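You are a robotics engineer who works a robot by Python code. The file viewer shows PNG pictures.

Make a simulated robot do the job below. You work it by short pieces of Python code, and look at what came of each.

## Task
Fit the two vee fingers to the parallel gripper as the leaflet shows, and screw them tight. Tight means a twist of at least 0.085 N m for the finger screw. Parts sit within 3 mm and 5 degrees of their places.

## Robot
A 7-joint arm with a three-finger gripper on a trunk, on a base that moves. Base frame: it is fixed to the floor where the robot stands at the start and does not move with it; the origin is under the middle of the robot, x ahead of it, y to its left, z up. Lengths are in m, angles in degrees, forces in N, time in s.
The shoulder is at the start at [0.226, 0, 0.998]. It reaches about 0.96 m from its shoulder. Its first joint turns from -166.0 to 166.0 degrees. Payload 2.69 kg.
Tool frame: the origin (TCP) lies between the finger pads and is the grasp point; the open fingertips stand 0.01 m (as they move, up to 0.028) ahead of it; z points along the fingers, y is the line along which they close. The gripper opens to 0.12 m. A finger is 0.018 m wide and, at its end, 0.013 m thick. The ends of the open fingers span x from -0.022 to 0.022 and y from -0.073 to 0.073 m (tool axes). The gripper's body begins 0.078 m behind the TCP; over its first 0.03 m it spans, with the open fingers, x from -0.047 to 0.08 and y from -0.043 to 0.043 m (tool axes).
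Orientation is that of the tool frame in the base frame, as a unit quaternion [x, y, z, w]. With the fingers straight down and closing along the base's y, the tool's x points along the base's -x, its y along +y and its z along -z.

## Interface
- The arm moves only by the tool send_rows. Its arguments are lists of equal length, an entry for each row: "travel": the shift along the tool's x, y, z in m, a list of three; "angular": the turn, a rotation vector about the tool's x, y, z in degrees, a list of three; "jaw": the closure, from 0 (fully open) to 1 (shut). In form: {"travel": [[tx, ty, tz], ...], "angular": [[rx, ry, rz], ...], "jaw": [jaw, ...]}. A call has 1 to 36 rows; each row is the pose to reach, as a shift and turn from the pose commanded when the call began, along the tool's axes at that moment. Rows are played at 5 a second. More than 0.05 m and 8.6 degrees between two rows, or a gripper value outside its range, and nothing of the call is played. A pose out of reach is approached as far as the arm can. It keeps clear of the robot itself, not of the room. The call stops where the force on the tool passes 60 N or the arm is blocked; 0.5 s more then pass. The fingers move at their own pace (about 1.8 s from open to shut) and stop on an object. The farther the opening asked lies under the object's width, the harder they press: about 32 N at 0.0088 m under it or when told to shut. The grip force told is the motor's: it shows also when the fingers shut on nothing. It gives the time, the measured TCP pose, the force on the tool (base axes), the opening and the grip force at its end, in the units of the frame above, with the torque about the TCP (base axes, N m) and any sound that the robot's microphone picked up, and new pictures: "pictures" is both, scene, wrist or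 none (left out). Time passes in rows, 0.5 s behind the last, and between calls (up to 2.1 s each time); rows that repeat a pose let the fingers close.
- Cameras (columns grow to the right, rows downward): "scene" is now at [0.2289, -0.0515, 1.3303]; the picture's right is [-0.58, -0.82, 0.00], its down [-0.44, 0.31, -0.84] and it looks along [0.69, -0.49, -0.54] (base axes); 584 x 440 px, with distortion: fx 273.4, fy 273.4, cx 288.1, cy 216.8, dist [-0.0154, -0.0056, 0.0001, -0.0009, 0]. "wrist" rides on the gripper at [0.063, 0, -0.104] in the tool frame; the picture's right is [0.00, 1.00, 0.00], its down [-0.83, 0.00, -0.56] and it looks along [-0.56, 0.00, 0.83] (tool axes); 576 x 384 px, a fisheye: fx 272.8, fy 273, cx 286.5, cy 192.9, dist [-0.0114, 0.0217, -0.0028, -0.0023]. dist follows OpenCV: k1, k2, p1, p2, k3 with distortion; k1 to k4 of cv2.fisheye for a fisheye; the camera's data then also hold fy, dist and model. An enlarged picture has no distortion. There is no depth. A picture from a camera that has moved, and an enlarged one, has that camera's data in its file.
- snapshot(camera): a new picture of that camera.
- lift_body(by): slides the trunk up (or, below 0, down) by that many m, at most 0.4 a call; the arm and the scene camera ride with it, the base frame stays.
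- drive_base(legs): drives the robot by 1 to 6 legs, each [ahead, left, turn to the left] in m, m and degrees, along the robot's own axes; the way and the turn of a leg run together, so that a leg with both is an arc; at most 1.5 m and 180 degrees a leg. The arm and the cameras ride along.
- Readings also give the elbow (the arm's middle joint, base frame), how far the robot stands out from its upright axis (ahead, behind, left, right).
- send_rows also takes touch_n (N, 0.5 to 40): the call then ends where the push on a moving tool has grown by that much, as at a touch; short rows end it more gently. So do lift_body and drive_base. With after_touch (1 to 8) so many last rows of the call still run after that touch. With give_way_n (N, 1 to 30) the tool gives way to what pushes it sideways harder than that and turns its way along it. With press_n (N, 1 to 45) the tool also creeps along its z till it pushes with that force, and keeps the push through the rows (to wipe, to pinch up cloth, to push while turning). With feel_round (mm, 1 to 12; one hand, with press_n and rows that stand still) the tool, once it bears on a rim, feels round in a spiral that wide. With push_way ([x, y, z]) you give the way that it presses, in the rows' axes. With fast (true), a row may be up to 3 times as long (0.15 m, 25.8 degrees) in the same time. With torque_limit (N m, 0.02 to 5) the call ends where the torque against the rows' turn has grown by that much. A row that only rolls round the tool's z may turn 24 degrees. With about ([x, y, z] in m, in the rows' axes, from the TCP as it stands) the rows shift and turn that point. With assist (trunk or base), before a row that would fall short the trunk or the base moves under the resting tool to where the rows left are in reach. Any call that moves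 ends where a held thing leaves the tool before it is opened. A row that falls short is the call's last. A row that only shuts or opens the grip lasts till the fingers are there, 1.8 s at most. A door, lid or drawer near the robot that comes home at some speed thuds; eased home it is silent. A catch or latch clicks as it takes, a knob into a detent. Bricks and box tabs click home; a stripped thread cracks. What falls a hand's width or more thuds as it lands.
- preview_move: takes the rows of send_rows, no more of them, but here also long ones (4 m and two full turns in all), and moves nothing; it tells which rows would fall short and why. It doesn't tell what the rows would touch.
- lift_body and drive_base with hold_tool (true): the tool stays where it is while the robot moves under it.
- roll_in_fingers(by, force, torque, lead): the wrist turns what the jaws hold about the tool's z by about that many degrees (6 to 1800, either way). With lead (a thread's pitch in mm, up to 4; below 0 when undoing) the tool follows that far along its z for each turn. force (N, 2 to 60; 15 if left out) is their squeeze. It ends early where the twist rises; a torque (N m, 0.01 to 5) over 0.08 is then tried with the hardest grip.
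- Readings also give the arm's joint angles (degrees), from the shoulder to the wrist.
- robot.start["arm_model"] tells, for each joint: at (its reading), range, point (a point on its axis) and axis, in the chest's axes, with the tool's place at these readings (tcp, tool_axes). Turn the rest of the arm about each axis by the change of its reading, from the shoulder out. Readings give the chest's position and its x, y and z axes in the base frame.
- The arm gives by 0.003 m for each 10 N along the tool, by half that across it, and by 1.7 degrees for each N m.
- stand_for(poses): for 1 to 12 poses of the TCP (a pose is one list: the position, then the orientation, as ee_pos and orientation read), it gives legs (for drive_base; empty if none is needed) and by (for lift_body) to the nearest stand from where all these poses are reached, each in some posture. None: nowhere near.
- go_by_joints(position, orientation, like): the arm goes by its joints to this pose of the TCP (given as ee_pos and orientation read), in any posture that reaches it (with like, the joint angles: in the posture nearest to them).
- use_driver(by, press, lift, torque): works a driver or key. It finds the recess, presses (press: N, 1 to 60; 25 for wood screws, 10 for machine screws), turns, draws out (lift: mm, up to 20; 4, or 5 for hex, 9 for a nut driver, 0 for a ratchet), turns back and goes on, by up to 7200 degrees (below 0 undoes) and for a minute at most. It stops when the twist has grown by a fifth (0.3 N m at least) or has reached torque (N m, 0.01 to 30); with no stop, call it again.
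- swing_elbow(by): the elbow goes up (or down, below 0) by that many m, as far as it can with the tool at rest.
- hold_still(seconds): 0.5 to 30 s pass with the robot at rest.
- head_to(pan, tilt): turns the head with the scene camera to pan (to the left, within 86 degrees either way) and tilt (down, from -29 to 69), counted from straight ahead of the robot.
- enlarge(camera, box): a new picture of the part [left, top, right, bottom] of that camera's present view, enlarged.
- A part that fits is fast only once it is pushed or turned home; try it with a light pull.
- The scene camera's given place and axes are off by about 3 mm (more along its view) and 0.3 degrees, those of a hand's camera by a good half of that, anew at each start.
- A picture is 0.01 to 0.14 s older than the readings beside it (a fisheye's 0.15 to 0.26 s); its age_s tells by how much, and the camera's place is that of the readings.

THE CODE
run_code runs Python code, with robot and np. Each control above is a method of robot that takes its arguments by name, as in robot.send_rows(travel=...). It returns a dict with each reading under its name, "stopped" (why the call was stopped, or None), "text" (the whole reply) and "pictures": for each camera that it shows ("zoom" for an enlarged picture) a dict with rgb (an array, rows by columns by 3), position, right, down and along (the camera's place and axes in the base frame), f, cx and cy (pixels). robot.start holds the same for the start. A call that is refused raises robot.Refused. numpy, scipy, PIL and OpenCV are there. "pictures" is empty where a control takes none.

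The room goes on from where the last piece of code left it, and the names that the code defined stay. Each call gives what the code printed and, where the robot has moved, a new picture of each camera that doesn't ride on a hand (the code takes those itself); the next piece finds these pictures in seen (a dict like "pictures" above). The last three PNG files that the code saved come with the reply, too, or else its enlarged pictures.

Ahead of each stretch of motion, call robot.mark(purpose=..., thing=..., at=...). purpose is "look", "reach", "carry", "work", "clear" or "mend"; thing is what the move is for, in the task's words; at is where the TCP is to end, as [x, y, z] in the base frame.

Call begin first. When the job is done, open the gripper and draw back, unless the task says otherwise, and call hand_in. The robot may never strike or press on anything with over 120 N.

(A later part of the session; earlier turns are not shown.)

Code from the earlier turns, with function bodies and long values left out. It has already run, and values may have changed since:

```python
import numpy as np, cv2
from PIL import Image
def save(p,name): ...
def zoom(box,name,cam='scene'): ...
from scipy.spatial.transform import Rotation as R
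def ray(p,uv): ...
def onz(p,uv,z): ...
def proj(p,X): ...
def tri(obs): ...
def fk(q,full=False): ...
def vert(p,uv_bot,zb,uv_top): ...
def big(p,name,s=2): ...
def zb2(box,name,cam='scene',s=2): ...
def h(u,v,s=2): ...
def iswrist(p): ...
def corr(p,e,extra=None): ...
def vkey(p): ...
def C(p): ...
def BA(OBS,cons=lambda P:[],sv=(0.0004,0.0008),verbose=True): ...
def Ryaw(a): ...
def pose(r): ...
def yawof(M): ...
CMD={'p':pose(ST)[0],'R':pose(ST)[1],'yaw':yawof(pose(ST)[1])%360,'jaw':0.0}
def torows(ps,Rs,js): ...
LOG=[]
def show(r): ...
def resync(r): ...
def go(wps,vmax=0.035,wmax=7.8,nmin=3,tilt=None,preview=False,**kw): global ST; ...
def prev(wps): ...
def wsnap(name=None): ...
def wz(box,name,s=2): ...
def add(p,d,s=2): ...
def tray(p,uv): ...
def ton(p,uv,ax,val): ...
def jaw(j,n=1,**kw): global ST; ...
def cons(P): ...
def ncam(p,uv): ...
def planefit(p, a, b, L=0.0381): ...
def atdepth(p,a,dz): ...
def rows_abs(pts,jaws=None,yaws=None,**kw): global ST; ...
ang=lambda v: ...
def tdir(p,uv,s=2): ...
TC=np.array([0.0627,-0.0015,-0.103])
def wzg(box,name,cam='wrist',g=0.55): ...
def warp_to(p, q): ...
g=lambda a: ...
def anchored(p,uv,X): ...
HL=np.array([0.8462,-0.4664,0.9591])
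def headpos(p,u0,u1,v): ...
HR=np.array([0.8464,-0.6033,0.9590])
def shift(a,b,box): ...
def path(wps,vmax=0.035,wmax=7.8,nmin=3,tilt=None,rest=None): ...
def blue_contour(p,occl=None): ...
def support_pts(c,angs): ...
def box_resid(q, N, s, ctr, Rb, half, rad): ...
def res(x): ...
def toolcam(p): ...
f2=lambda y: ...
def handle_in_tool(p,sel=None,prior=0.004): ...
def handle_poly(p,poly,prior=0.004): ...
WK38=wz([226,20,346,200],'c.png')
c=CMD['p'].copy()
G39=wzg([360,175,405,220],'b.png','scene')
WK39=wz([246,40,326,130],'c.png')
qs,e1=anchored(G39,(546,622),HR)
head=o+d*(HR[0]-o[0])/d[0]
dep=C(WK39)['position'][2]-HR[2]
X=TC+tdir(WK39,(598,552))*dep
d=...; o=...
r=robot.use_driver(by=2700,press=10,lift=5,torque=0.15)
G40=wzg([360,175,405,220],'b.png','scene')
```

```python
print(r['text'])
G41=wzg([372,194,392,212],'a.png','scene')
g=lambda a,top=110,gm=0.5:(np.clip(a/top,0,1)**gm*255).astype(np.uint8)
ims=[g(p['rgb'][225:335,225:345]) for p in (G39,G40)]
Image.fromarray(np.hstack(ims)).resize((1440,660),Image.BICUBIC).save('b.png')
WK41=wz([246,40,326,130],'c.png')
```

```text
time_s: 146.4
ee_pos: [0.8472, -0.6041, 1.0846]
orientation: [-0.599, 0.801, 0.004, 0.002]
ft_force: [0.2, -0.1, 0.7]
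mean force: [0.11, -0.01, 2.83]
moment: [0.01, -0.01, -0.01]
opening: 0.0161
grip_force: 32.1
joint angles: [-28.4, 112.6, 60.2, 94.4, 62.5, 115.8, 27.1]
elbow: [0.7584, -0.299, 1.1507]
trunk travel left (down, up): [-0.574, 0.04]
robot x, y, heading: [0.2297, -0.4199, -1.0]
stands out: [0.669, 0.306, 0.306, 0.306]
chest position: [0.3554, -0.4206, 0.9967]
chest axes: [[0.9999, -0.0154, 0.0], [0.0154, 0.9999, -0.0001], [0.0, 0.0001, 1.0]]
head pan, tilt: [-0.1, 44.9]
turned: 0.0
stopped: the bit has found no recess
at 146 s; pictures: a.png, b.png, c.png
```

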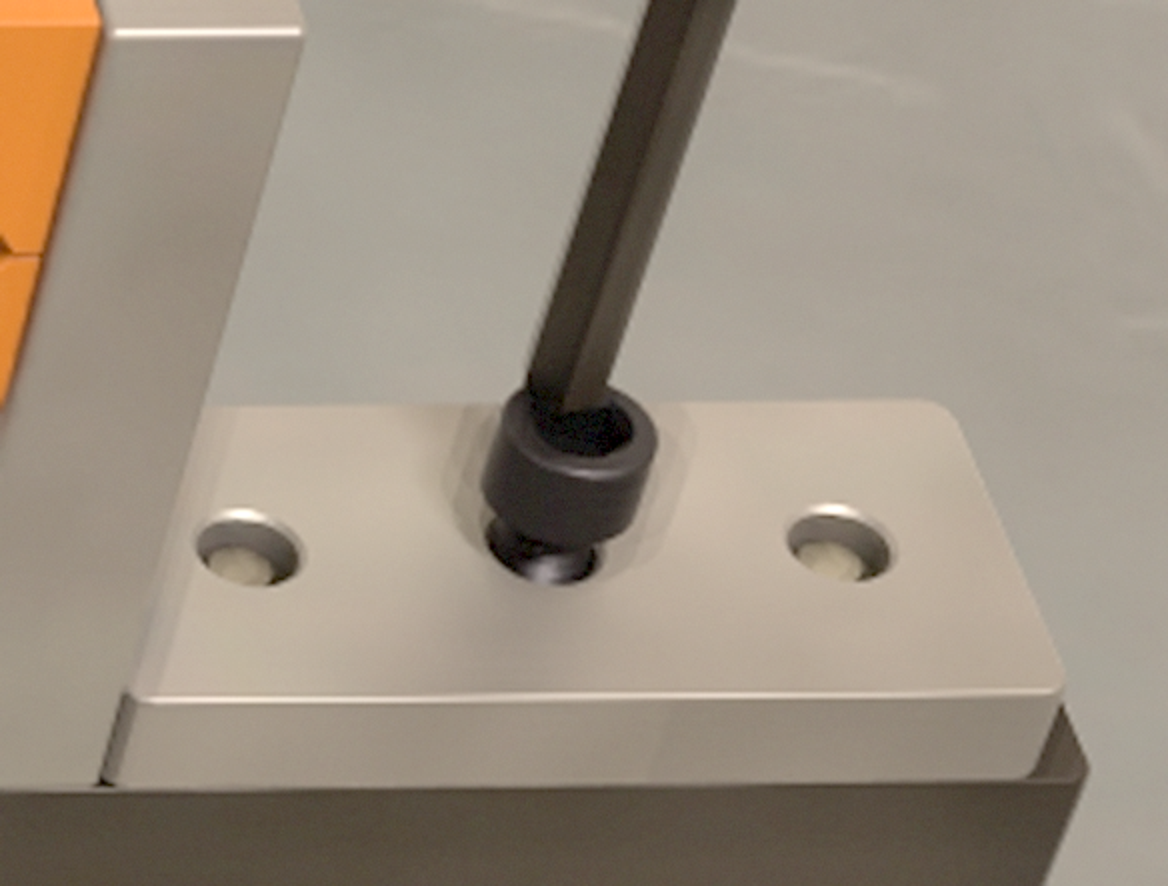

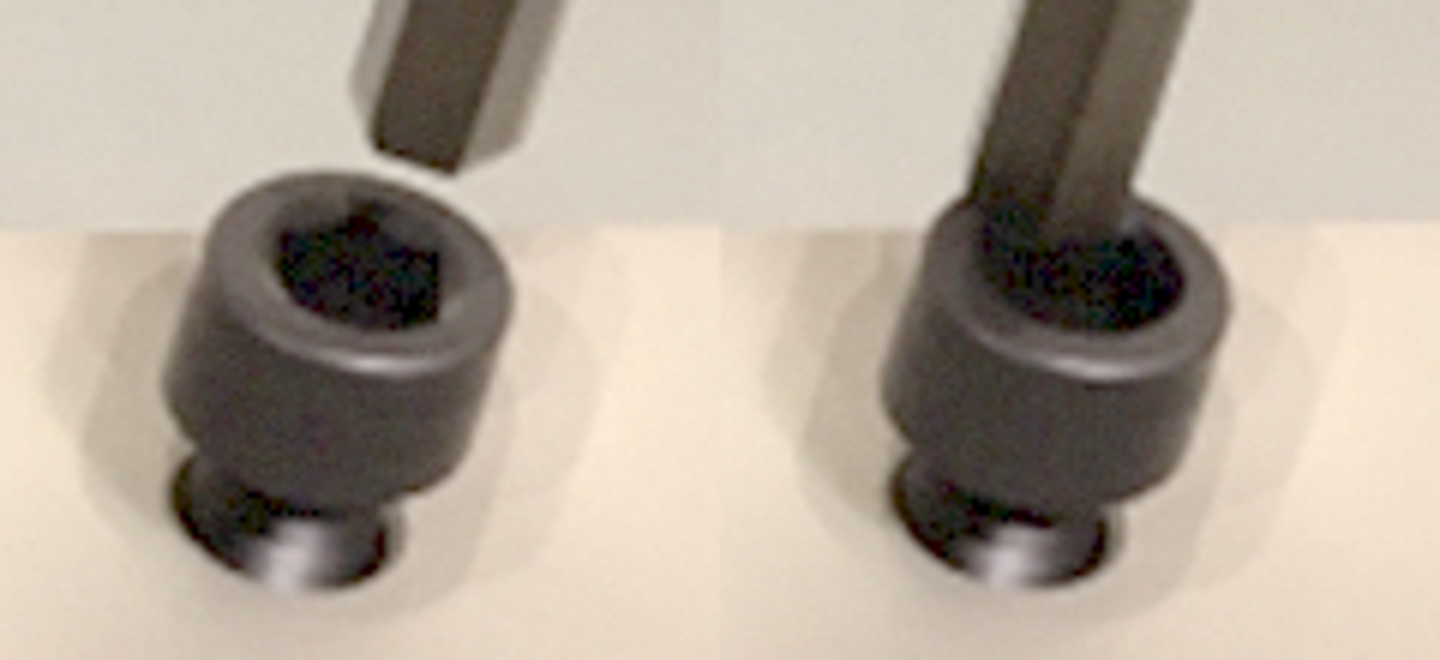

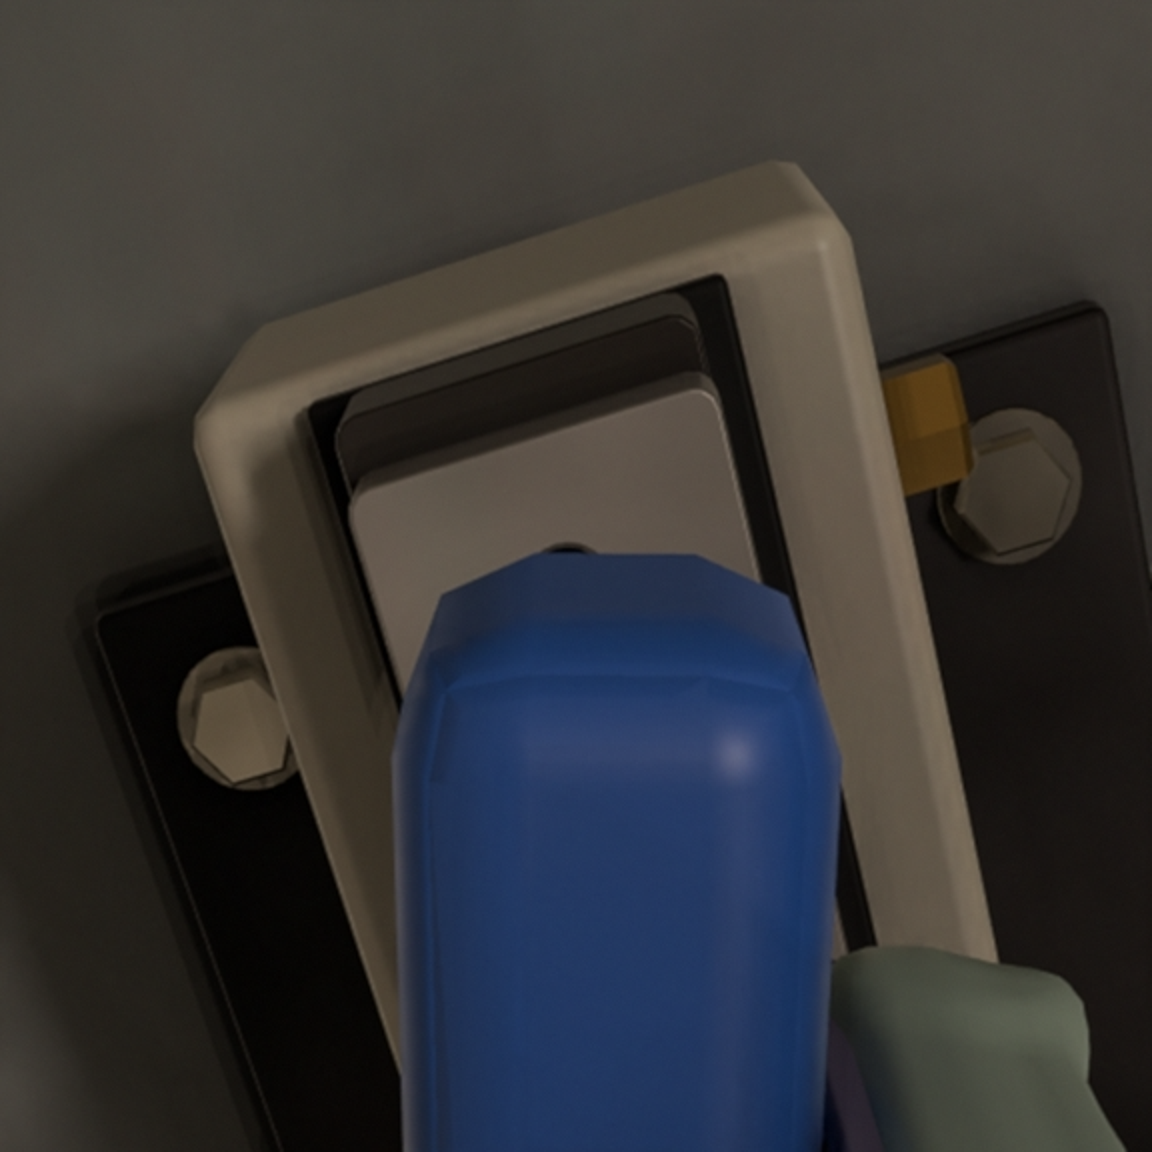

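```python
TIP=np.array([-0.0004,-0.0002,0.1137])
def tip_by_wrist(p,uv,ref,edge=0.00365):
    t,M=pose(p['_st']);q=C(p);dep=q['position'][2]-ref[2]
    d=M@tdir(p,uv);X=M@TC+d*dep/-d[2]-M[:,0]*edge
    return ref+(M@TIP-X)
HO=HR+[0,-0.01905,0]
tw=tip_by_wrist(WK41,(568,543),HO);print('tip by wrist',(tw-HR)*1e3)
print('earlier',(tip_by_wrist(WK39,(598,552),HO)-HR)*1e3,(tip_by_wrist(WK38,(599,446),HO,0)-HR)*1e3)
qs,e1=anchored(G41,(250,547),HR+[0,0.01915,0]);print(e1,(onz(qs,h(840,543),HR[2])-HR)*1e3)
o,d=ray(qs,h(580,425));head=o+d*(HR[0]-o[0])/d[0];print('head',(head-HR)*1e3)
for dx in (0.001,0.002,0.003,0.004):
    o,d=ray(qs,h(567,386));tip=o+d*(HR[0]+dx-o[0])/d[0];print(dx,'tip - head',(tip-head)*1e3)
# socket before the driver's call
q39,_=anchored(G39,(546,622),HR);ctr=onz(q39,(225+(358+.5)/6-.5,225+(272+.5)/6-.5),0.9697)
for uv in ((362,205),(440,255),(438,318),(283,290),(280,228)):
    X=onz(q39,(225+(uv[0]+.5)/6-.5,225+(uv[1]+.5)/6-.5),0.9694)-ctr;print(np.linalg.norm(X[:2])*1e3,ang(X)%60)
# average several enlargements to see the socket now
def stack(box,n=8,cam='scene'):
    ps=[robot.enlarge(camera=cam,box=box)['pictures']['zoom'] for _ in range(n)];p=dict(ps[0]);p['rgb']=np.mean([x['rgb'].astype(float) for x in ps],0);return p
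G42=stack([374,197,390,209]);Image.fromarray(g(G42['rgb'],70,0.6)).resize((1168,2*G42['rgb'].shape[0]),Image.BICUBIC).save('a.png');print(G42['f'])
```

```text
tip by wrist [ 3.7625  0.6054 11.2885]
earlier [ 0.3273 -0.7222 17.2911] [ 2.1763  2.4671 28.2901]
[0.5293 0.6079 0.2858] [ -0.2469 -18.9222   0.    ]
head [ 0.      0.3291 10.2677]
0.001 tip - head [1.     1.161  2.4367]
0.002 tip - head [2.     0.6838 1.5391]
0.003 tip - head [3.     0.2065 0.6416]
0.004 tip - head [ 4.     -0.2708 -0.256 ]
3.687297201101295 42.37353079075881
3.176211599268324 50.12987698126072
2.8446811688973663 48.573776337114566
2.4937399477850164 41.115620996712735
3.041256803666729 35.98635965048249
4033.0
at 146 s; pictures: a.png
```

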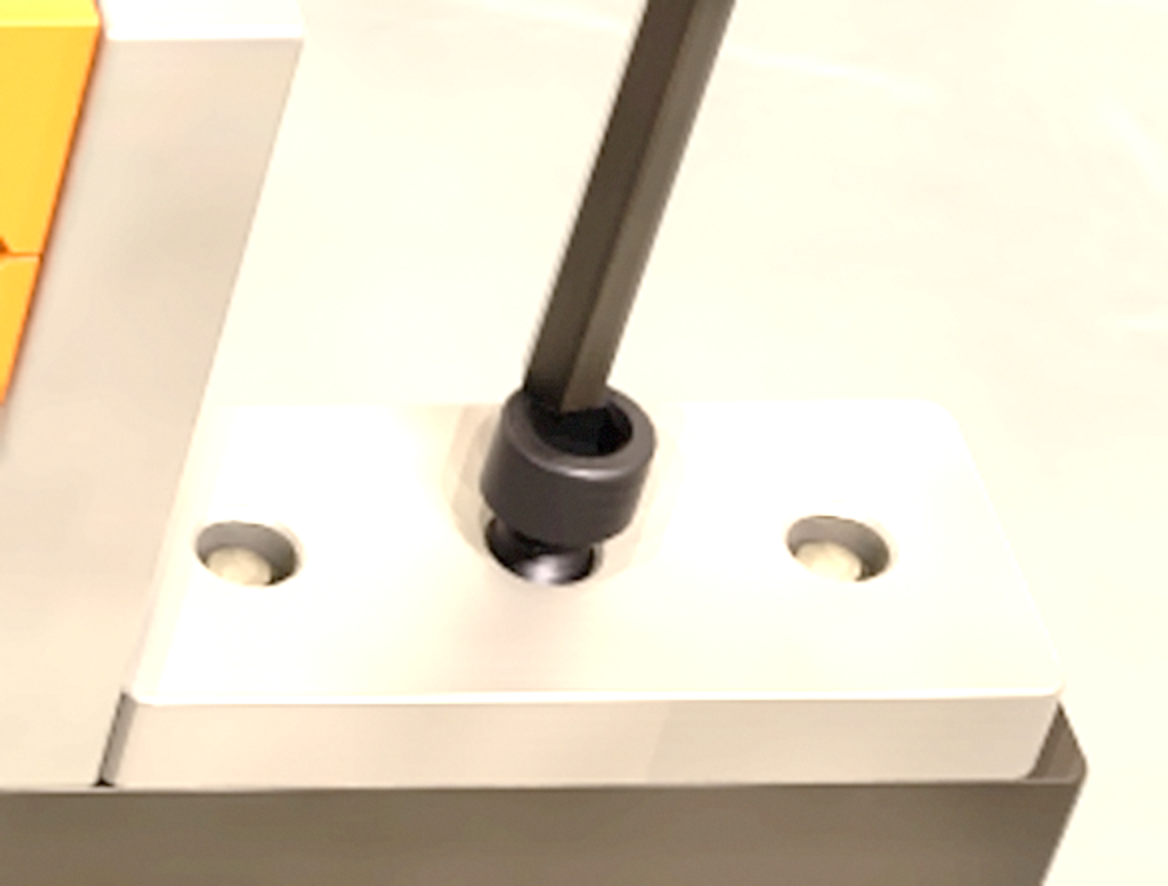

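```python
robot.mark(purpose='mend',thing='hex key, set over the right screw anew',at=[0.844,-0.603,1.091])
resync(r);print(CMD)
c=CMD['p'].copy()
r=go([(c+[-0.0036,0.001,0.007],CMD['yaw'],1)],vmax=0.008)
r=robot.lift_body(by=0.038,hold_tool=True);ST=r;LOG.append(r);show(r);print(r['trunk travel left (down, up)'])
S3=robot.snapshot(camera='scene')['pictures']['scene']
print(proj(C(S3),[HR,HL]))
```

```text
{'p': array([ 0.8472, -0.6041,  1.0846]), 'R': array([[-0.2827, -0.9592, -0.0016],
       [-0.9592,  0.2827,  0.0088],
       [-0.008 ,  0.004 , -1.    ]]), 'yaw': np.float64(253.57848099756913), 'jaw': np.float64(1.0)}
t 147.5 pos [ 0.8455 -0.6033  1.0915] yaw -106.42 z-axis [-0.0016 -0.0012 -1.    ] F [-1.2, 0.1, -0.1] M [-0.03, 0.0, -0.02] open 0.0161 grip 31.6 q [-29.1, 113.5, 59.9, 94.4, 61.2, 115.3, 27.1] stopped None
mean force: [-0.13, -0.01, -0.16]
joints allow a turn about the tool's z of: [140.0, -200.0]
cmd [ 0.8436 -0.6031  1.0916] err mm [ 1.9 -0.2 -0.1]
t 148.8 pos [ 0.8458 -0.6033  1.0911] yaw -106.42 z-axis [-0.0016 -0.0012 -1.    ] F [0.1, -0.2, -0.3] M [-0.02, 0.04, -0.01] open 0.0161 grip 32.0 q [-30.4, 110.5, 61.8, 99.3, 63.1, 112.3, 26.0] stopped None
[-0.612, 0.002]
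[[375.9622 219.585 ]
 [307.6344 220.4375]]
at 149 s; pictures: scene
```

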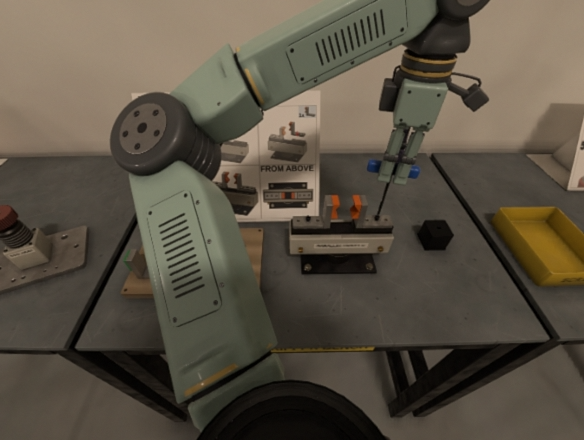

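```python
BOXR=[367,204,387,222]
def look(box,name='a.png',n=10,crop=None):
    p=stack(box,n);im=Image.fromarray(g(p['rgb'],120,0.55));im.resize((1168,2*im.height),Image.BICUBIC).save(name);return p
G43=look(BOXR)
WK43=wz([246,40,326,130],'c.png')
def rectify(p,ctr,size=0.016,N=640,top=60):
    xs=np.linspace(size/2,-size/2,N);X=np.stack(np.meshgrid(xs,xs,indexing='ij'),-1).reshape(-1,2)
    uv=proj(p,np.c_[X+ctr[:2],np.full(len(X),ctr[2])]).reshape(N,N,2).astype(np.float32)
    return g(cv2.remap(p['rgb'].astype(np.float32),uv[...,0],uv[...,1],cv2.INTER_CUBIC),top,0.6)
Image.fromarray(rectify(C(G43),HR+[0,0,0.0103])).save('b.png')
```

```text
at 149 s; pictures: a.png, c.png, b.png
```

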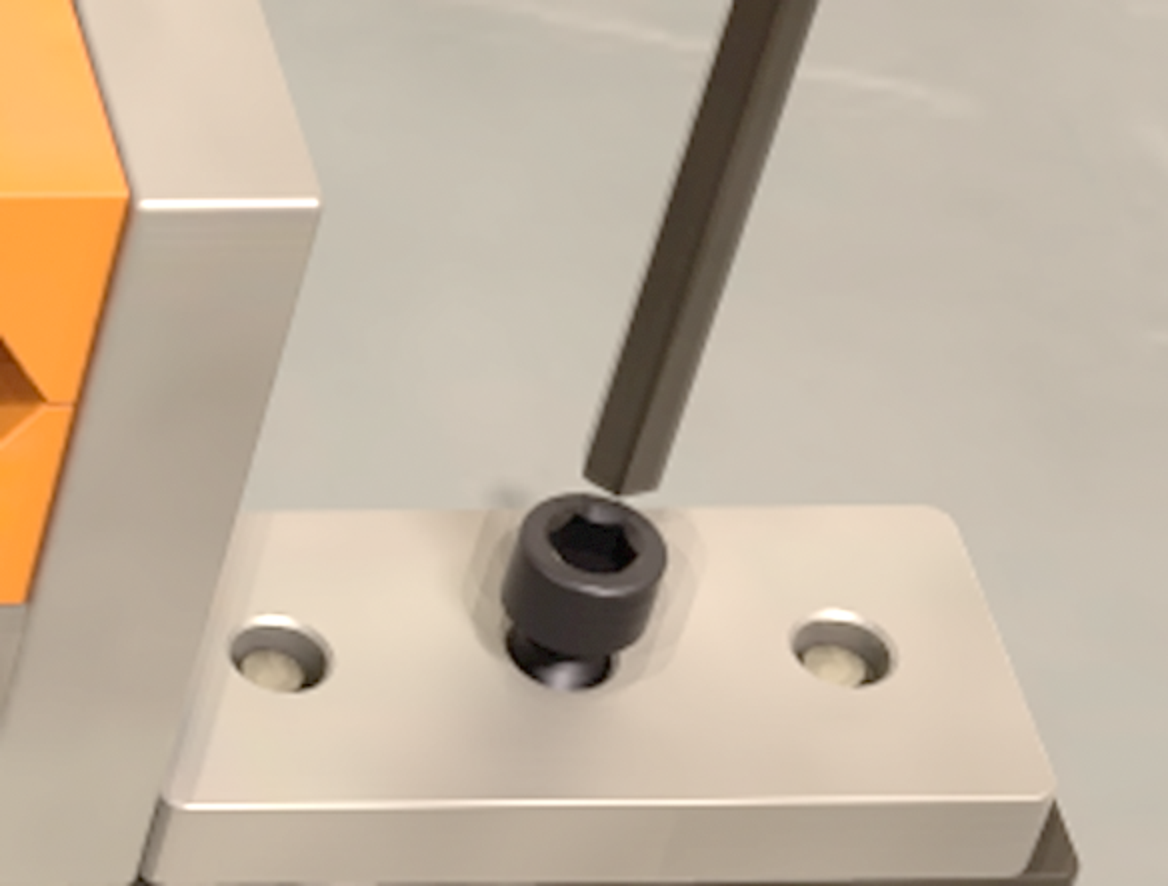

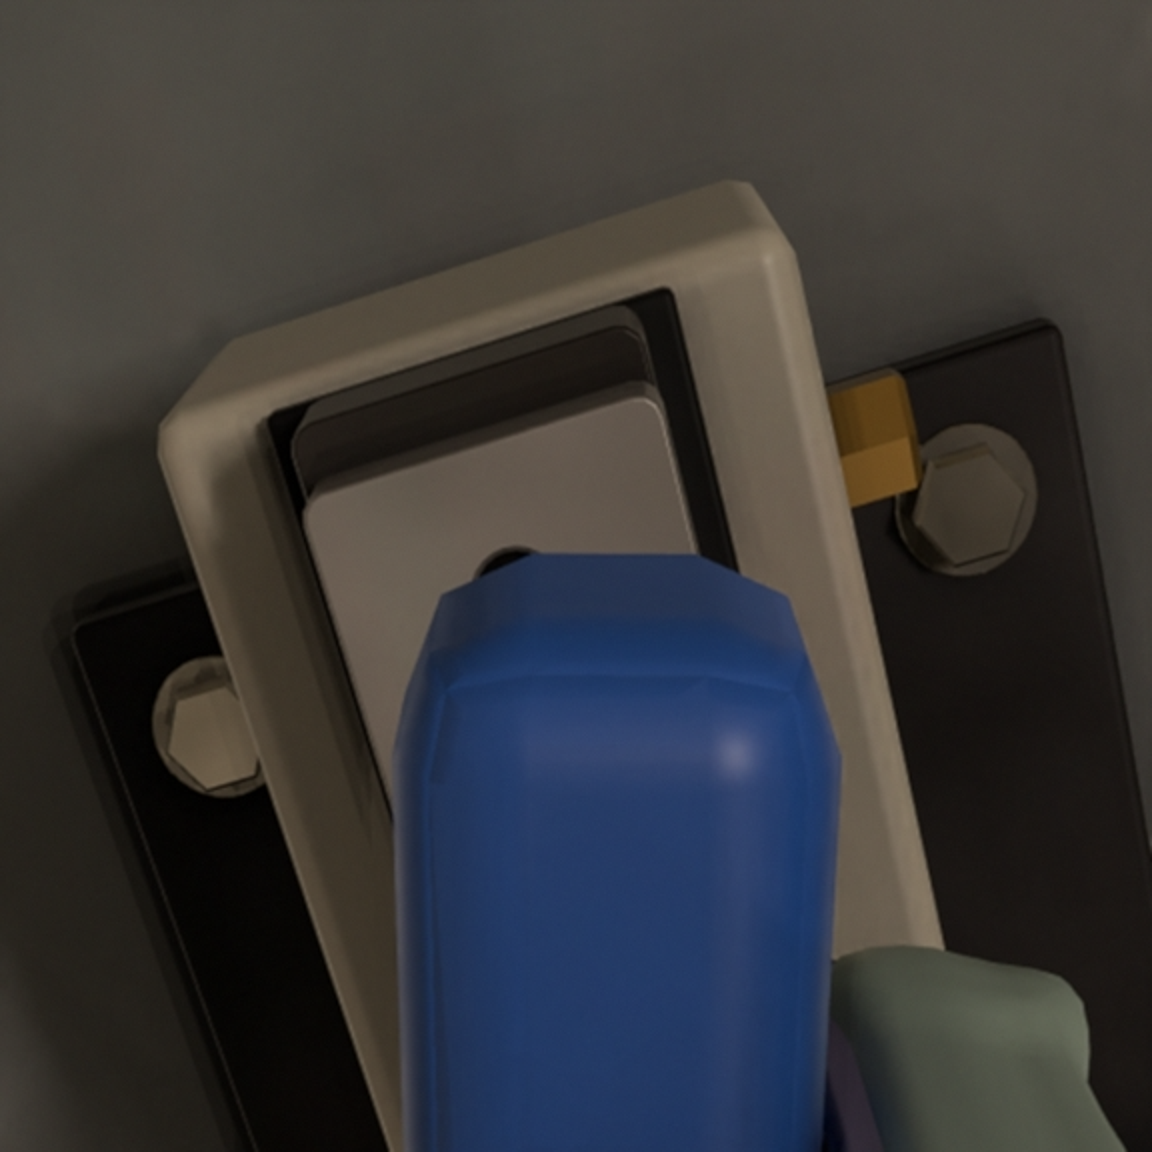

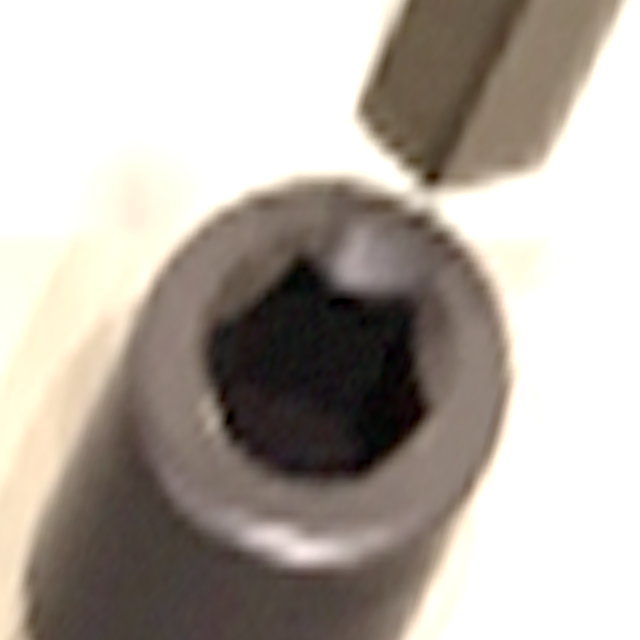

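```python
def tip_report(G,pin_in,headuv,vert,vang,Wp=None,wuv=None,H=None,sgn=1):
    H=HR if H is None else H
    qs,e=anchored(G,pin_in,H+[0,sgn*0.01905,0])
    o,d=ray(qs,h(*headuv));head=o+d*(H[0]-o[0])/d[0];print('head',(head-H)*1e3)
    if Wp is not None:
        tw=tip_by_wrist(Wp,wuv,H+[0,-sgn*0.01905,0]);print('wrist: tip - head',(tw-head)*1e3)
    v=0.00283*np.array([np.cos(np.radians(vang)),np.sin(np.radians(vang)),0])
    for dx in (-0.001,0,0.001):
        o,d=ray(qs,h(*vert));tip=o+d*(H[0]+dx+v[0]-o[0])/d[0]-v;print(dx,'scene: tip - head',(tip-head)*1e3)
    return qs,head
qs,head=tip_report(G43,(281,654),(593,539),(617,494),163.5,WK43,(520,546))
```

```text
head [ 0.      0.3568 10.6578]
wrist: tip - head [-0.1021  0.0714  7.0356]
-0.001 scene: tip - head [-1.      0.3664  7.8842]
0 scene: tip - head [ 0.     -0.1166  6.892 ]
0.001 scene: tip - head [ 1.     -0.5995  5.8998]
at 149 s; pictures: none, as the robot has not moved
```

```python
robot.mark(purpose='work',thing='right finger screw, seat the hex key',at=[0.8455,-0.6033,1.081])
c=CMD['p'].copy();y0=CMD['yaw']
zs=[0.0008,0.002,0.0032,0.0044,0.0054,0.0062,0.007,0.0078,0.0086,0.0094,0.0102,0.011,0.0118,0.0126]
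ys=[y0+5,y0+13,y0+21]+[279.5]*11
r=rows_abs([c+[0,0,-z] for z in zs],yaws=ys,touch_n=4)
G44=look(BOXR,n=3)
```

```text
t 151.6 pos [ 0.8447 -0.6045  1.0829] yaw -80.35 z-axis [ 0.0072 -0.0008 -1.    ] F [1.7, -0.3, 0.5] M [-0.05, -0.21, 0.02] open 0.0161 grip 31.3 q [-32.9, 114.1, 65.2, 100.6, 60.7, 107.5, 1.8] stopped stopped in row 11: the force on the tool changed by as much as was asked; the commanded pose now lies on the row's line, as far along as the tool got
joints allow a turn about the tool's z of: [170.0, -180.0]
stopped in row 11: the force on the tool changed by as much as was asked; the commanded pose now lies on the row's line, as far along as the tool got
cmd [ 0.8436 -0.6031  1.079 ] err mm [ 1.1 -1.4  3.9]
at 152 s; pictures: scene, a.png
```

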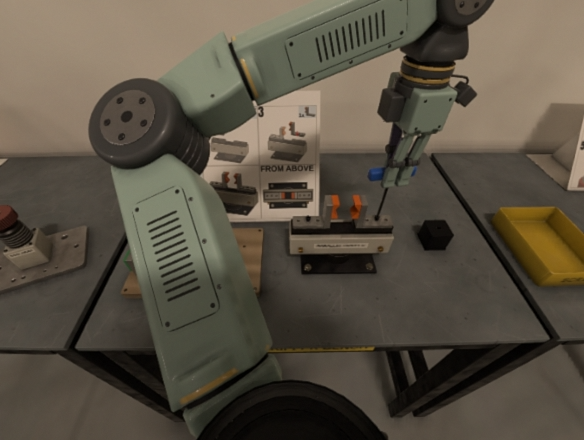

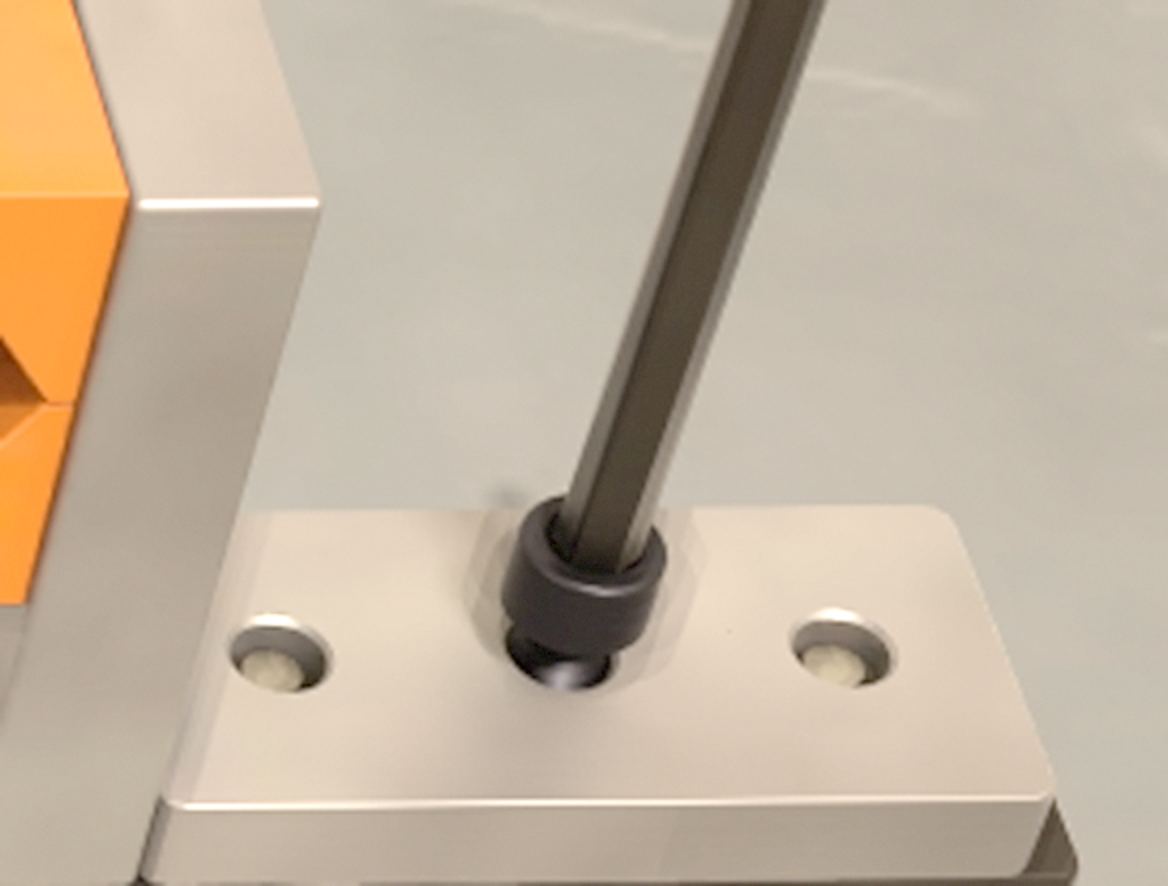

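```python
CMD['p'][2]=1.0832
c=CMD['p'].copy()
r=rows_abs([c+[0.0004,-0.0001,0]]+[c+[0.0008,-0.0002,0]]*4,press_n=7)
G45=look(BOXR,n=3)
WK45=wz([246,40,326,130],'c.png')
```

```text
t 152.8 pos [ 0.8438 -0.6039  1.0837] yaw -80.35 z-axis [ 0.0113  0.001  -0.9999] F [1.9, -0.2, 5.4] M [-0.01, -0.27, -0.03] open 0.0161 grip 32.3 q [-32.9, 114.1, 65.2, 100.8, 60.9, 107.3, 1.7] stopped None
mean force: [2.25, -0.3, 6.28]
joints allow a turn about the tool's z of: [170.0, -180.0]
cmd [ 0.8444 -0.6033  1.0832] err mm [-0.6 -0.6  0.5]
at 153 s; pictures: scene, a.png, c.png
```

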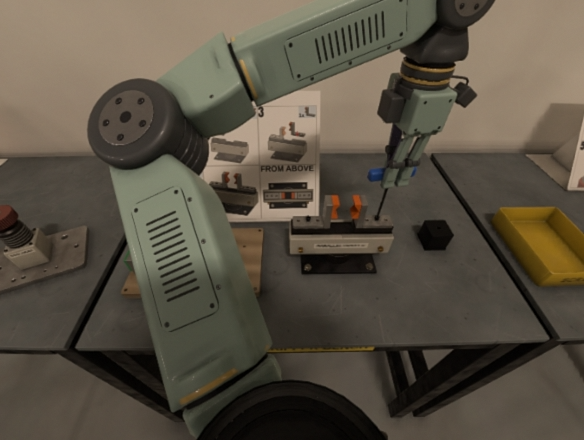

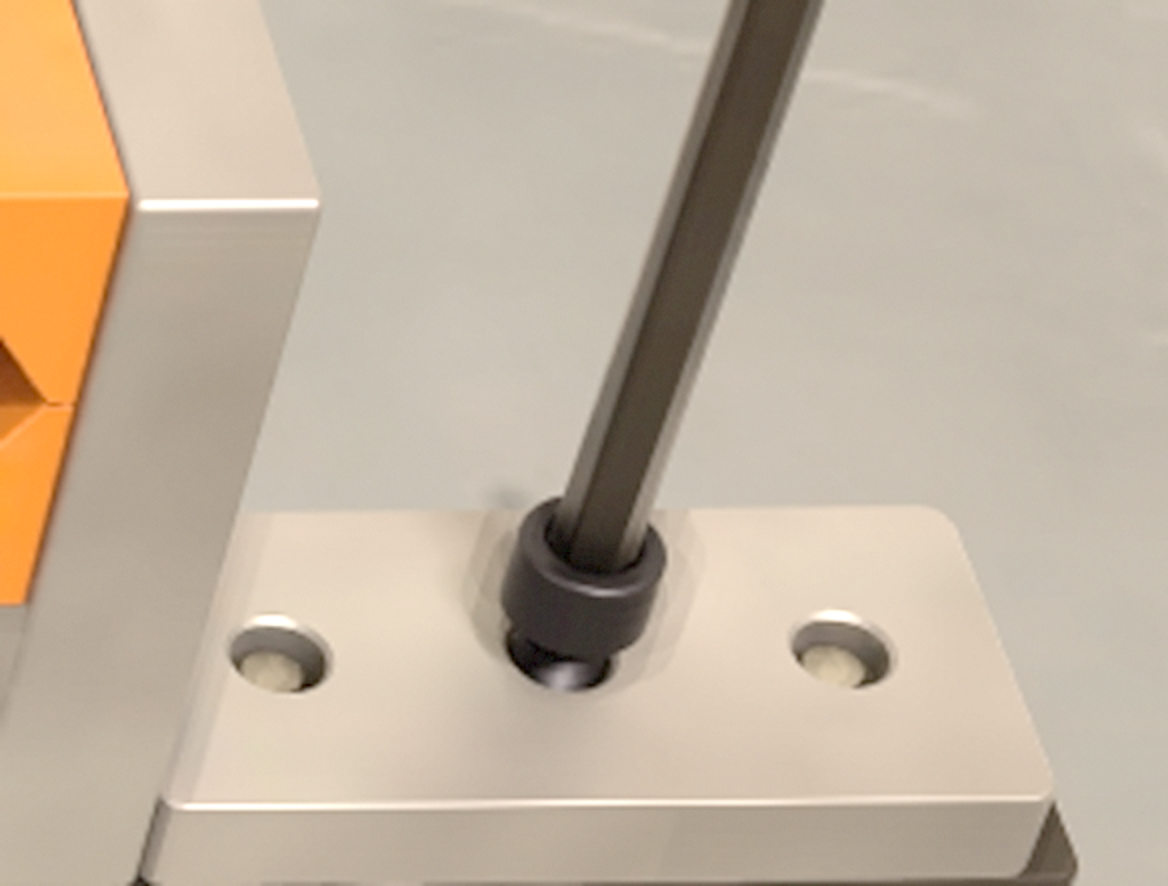

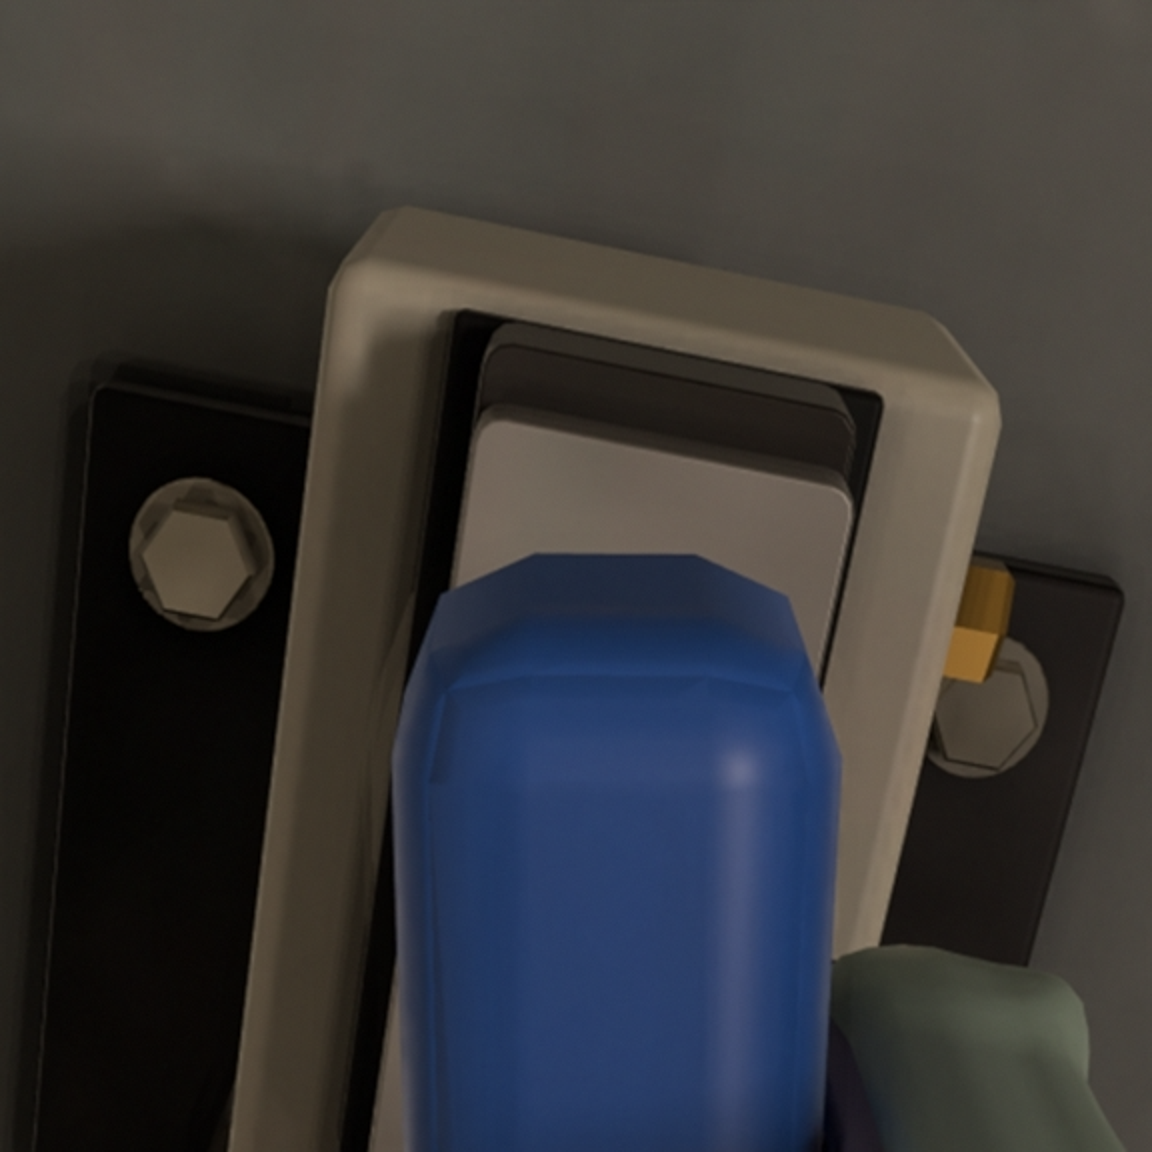

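```python
c=CMD['p'].copy()
r=rows_abs([c+[0.0006,0,0],c+[0.0012,0,0],c+[0.0018,0,0]]+[c+[0.0022,0,0]]*4,press_n=6)
G46=look(BOXR,n=3)
```

```text
t 154.3 pos [ 0.8454 -0.6048  1.0826] yaw -80.34 z-axis [ 0.0013  0.0015 -1.    ] F [-0.7, 0.7, 5.1] M [0.02, 0.11, -0.02] open 0.0161 grip 31.4 q [-32.6, 114.0, 65.5, 100.1, 60.6, 107.7, 2.1] stopped None
mean force: [-0.46, 0.11, 5.67]
joints allow a turn about the tool's z of: [170.0, -180.0]
cmd [ 0.8466 -0.6033  1.0832] err mm [-1.2 -1.5 -0.6]
at 154 s; pictures: scene, a.png
```

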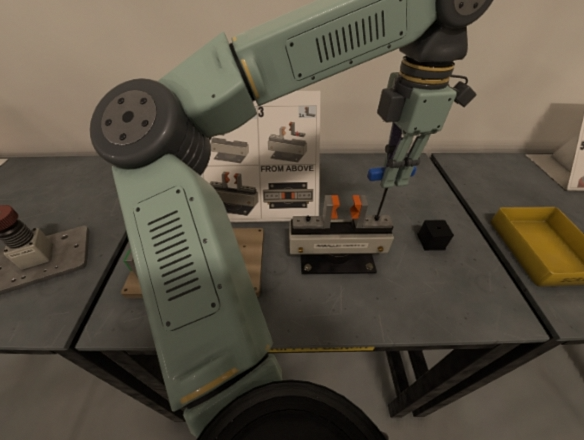

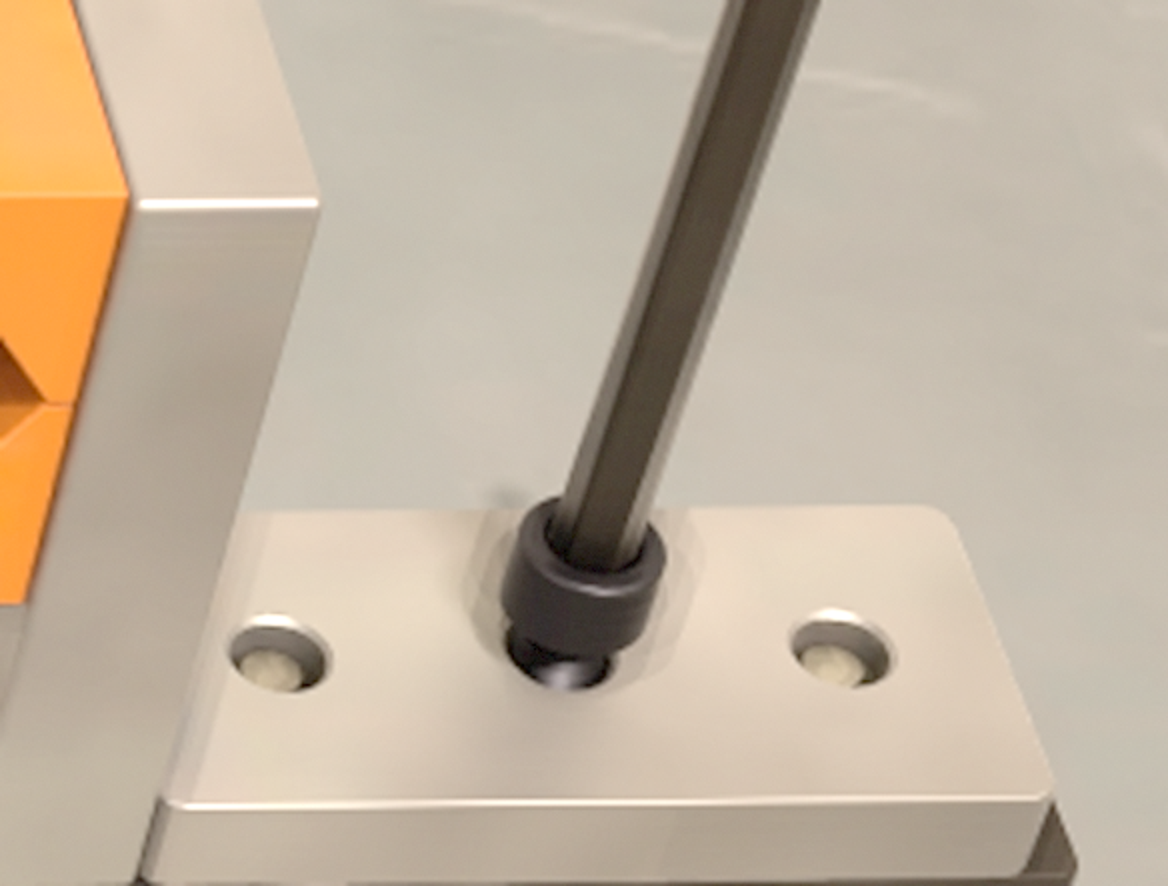

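```python
WK46=wz([246,40,326,130],'c.png')
def camheight(p,a,b):
    t,M=pose(p['_st']);d1=M@tdir(p,a);d2=M@tdir(p,b);return 1/np.linalg.norm(d1/-d1[2]-d2/-d2[2])
ref=camheight(WK39,(203,624),(979,628))
print('washers',[camheight(*a)/ref for a in ((WK39,(203,624),(979,628)),(WK41,(247,718),(1010,486)),(WK43,(221,727),(967,500)),(WK45,(202,554),(978,704)))])
print('heads',[camheight(*a)/camheight(WK39,(199,634),(981,637)) for a in ((WK41,(242,731),(1012,497)),(WK43,(216,738),(970,510)),(WK45,(196,564),(981,717)))])
print(C(WK39)['position'][2]-0.858)
for p in (WK39,WK41,WK43,WK45,WK46): print(C(p)['position'][2],p['_st']['ee_pos'][2],fk(p['_st']['joint angles'])[0][2]+p['_st']['chest position'][2])
```

```text
washers [np.float64(1.0), np.float64(0.9827570728959943), np.float64(1.0030702667823972), np.float64(0.983449036455269)]
heads [np.float64(0.9806824320402939), np.float64(1.000192449757172), np.float64(0.9790416877854115)]
0.33499109062653687
1.1929910906265369 1.0898 1.0893572933716884
1.1864994736884893 1.0846 1.0846336518679507
1.193486582652221 1.0911 1.0915421915701544
1.1858992020696342 1.0837 1.0834092007267926
1.1861938122067108 1.0826 1.0831068623891729
at 154 s; pictures: c.png
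```

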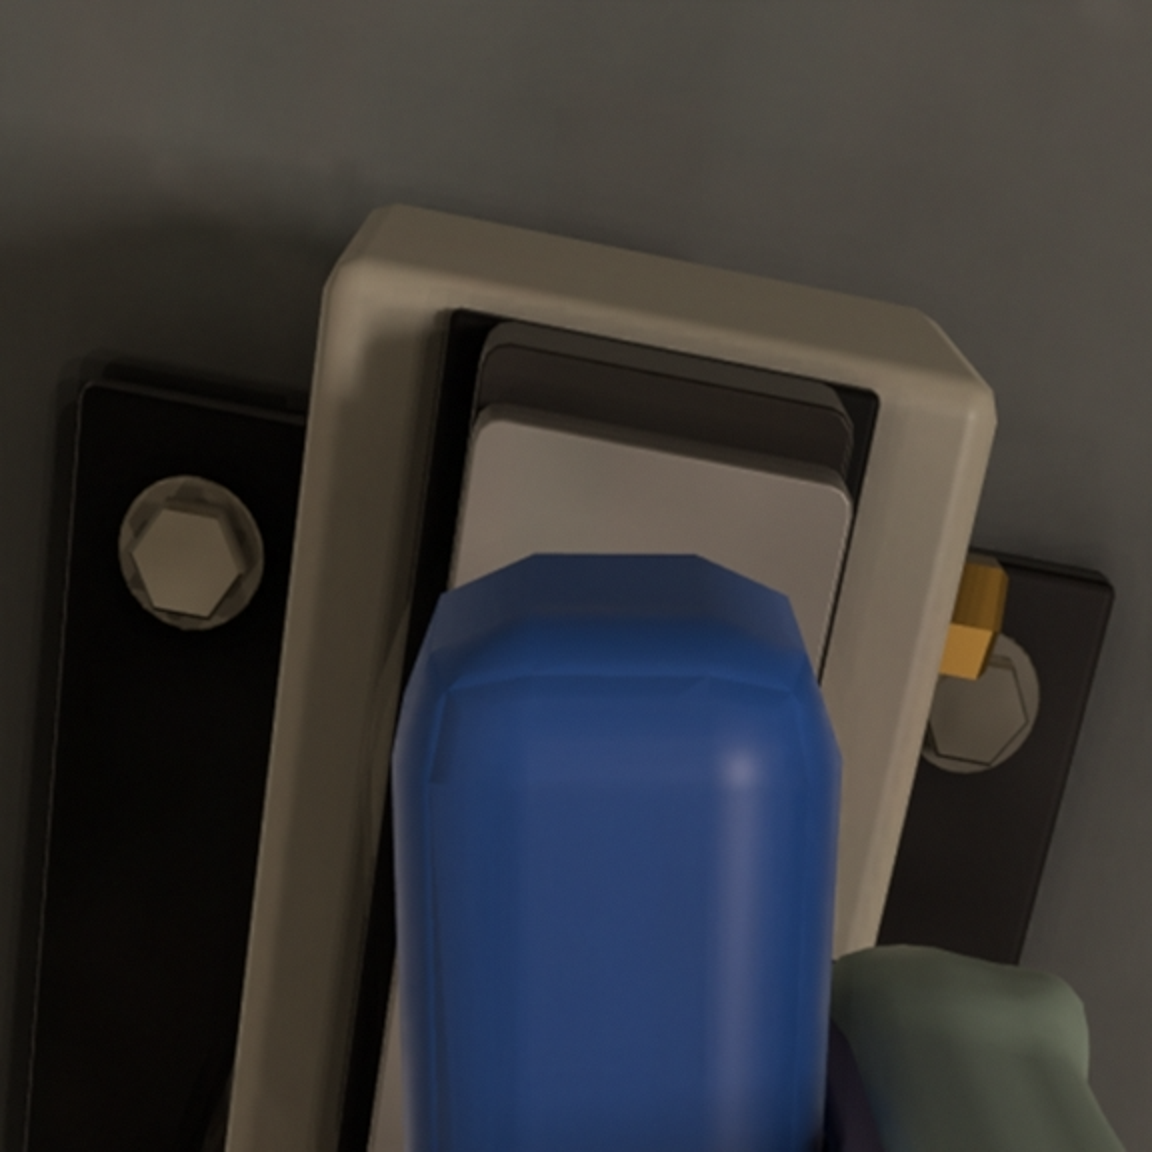

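```python
def footmid(p,end,left,right,dep):
    t,M=pose(p['_st'])
    f=lambda uv:(lambda d:M@TC+d*dep/-d[2]-M@TIP)(M@tdir(p,uv))
    E=np.array([f(u) for u in end]);Lf=np.array([f(u) for u in left]);Rt=np.array([f(u) for u in right])
    print('edge dir',ang(E[0]-E[1]),'width',(Lf[:,0].mean()-Rt[:,0].mean())*1e3)
    return np.array([(Lf[:,0].mean()+Rt[:,0].mean())/2,E[:,1].mean()])*1e3
m43=footmid(WK43,[(330,489),(640,398)],[(308,535),(332,617)],[(668,435),(690,522)],0.2345)
m46=footmid(WK46,[(497,418),(833,484)],[(469,460),(456,555)],[(847,530),(830,625)],0.2268)
m39=footmid(WK39,[(440,446),(760,448)],[(412,490),(414,580)],[(785,490),(782,580)],0.234)
print(m43,m46,'tip moved by',m43-m46,m43-m39)
Image.fromarray(np.hstack([rectify(C(G43),HR+[0,0,0.0103],top=100),rectify(C(G46),HR+[0,0,0.0103],top=100)])).save('b.png')
```

```text
edge dir -1.0758063861132663 width 27.86744350627649
edge dir -0.0008738367809570275 width 27.845840909493358
edge dir -0.10865141138528346 width 27.79374096846223
[  0.2963 -30.4246] [ -0.0249 -30.3792] tip moved by [ 0.3212 -0.0454] [ 0.6499 -1.2483]
at 154 s; pictures: b.png
```

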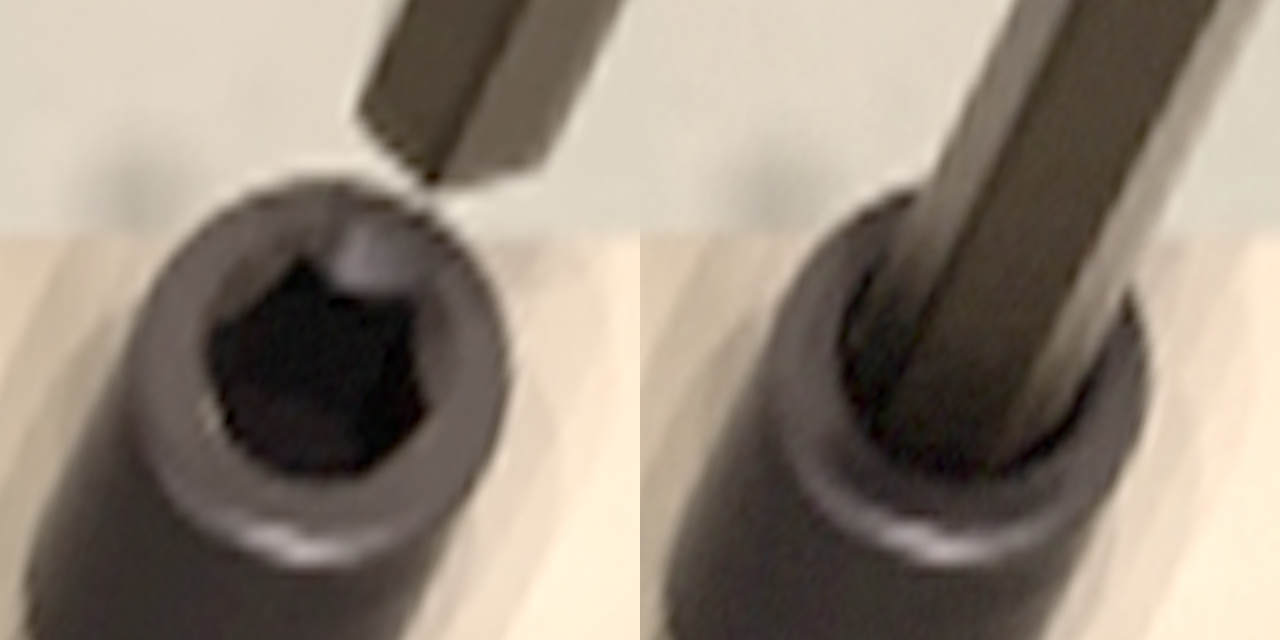

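```python
robot.mark(purpose='work',thing='right finger screw, tighten with the hex key',at=[0.8455,-0.6035,1.079])
def twist(angs,dz=None,**kw):
    global ST
    n=len(angs);dz=[0]*n if dz is None else dz
    r=robot.send_rows(travel=[[0,0,z] for z in dz],angular=[[0,0,float(a)] for a in angs],jaw=[1.0]*n,**kw);ST=r;LOG.append(r);show(r)
    if r['stopped']:
        y=yawof(pose(r)[1]);ye=CMD['yaw']-angs[-1]/2;y+=360*round((ye-y)/360)
    else: y=CMD['yaw']-angs[-1];CMD['p'][2]-=dz[-1]
    CMD['R']=R.from_euler('z',y-CMD['yaw'],degrees=True).as_matrix()@CMD['R'];CMD['yaw']=y
    print('fk z %.4f'%(fk(r['joint angles'])[0][2]+r['chest position'][2]),'yaw cmd %.1f'%y)
    return r
r=twist([1.5,3,5,7,9,12,15,18,21,24,24],press_n=7)
G47=look(BOXR,n=3)
```

```text
t 156.8 pos [ 0.8467 -0.6029  1.0811] yaw -104.38 z-axis [-0.0056  0.0007 -1.    ] F [-0.8, 0.1, 2.0] M [0.03, 0.18, 0.0] open 0.0161 grip 31.2 q [-30.8, 110.2, 63.1, 100.2, 63.3, 111.0, 24.2] stopped None
joints allow a turn about the tool's z of: [150.0, -200.0]
fk z 1.0806 yaw cmd 255.5
at 157 s; pictures: scene, a.png
```

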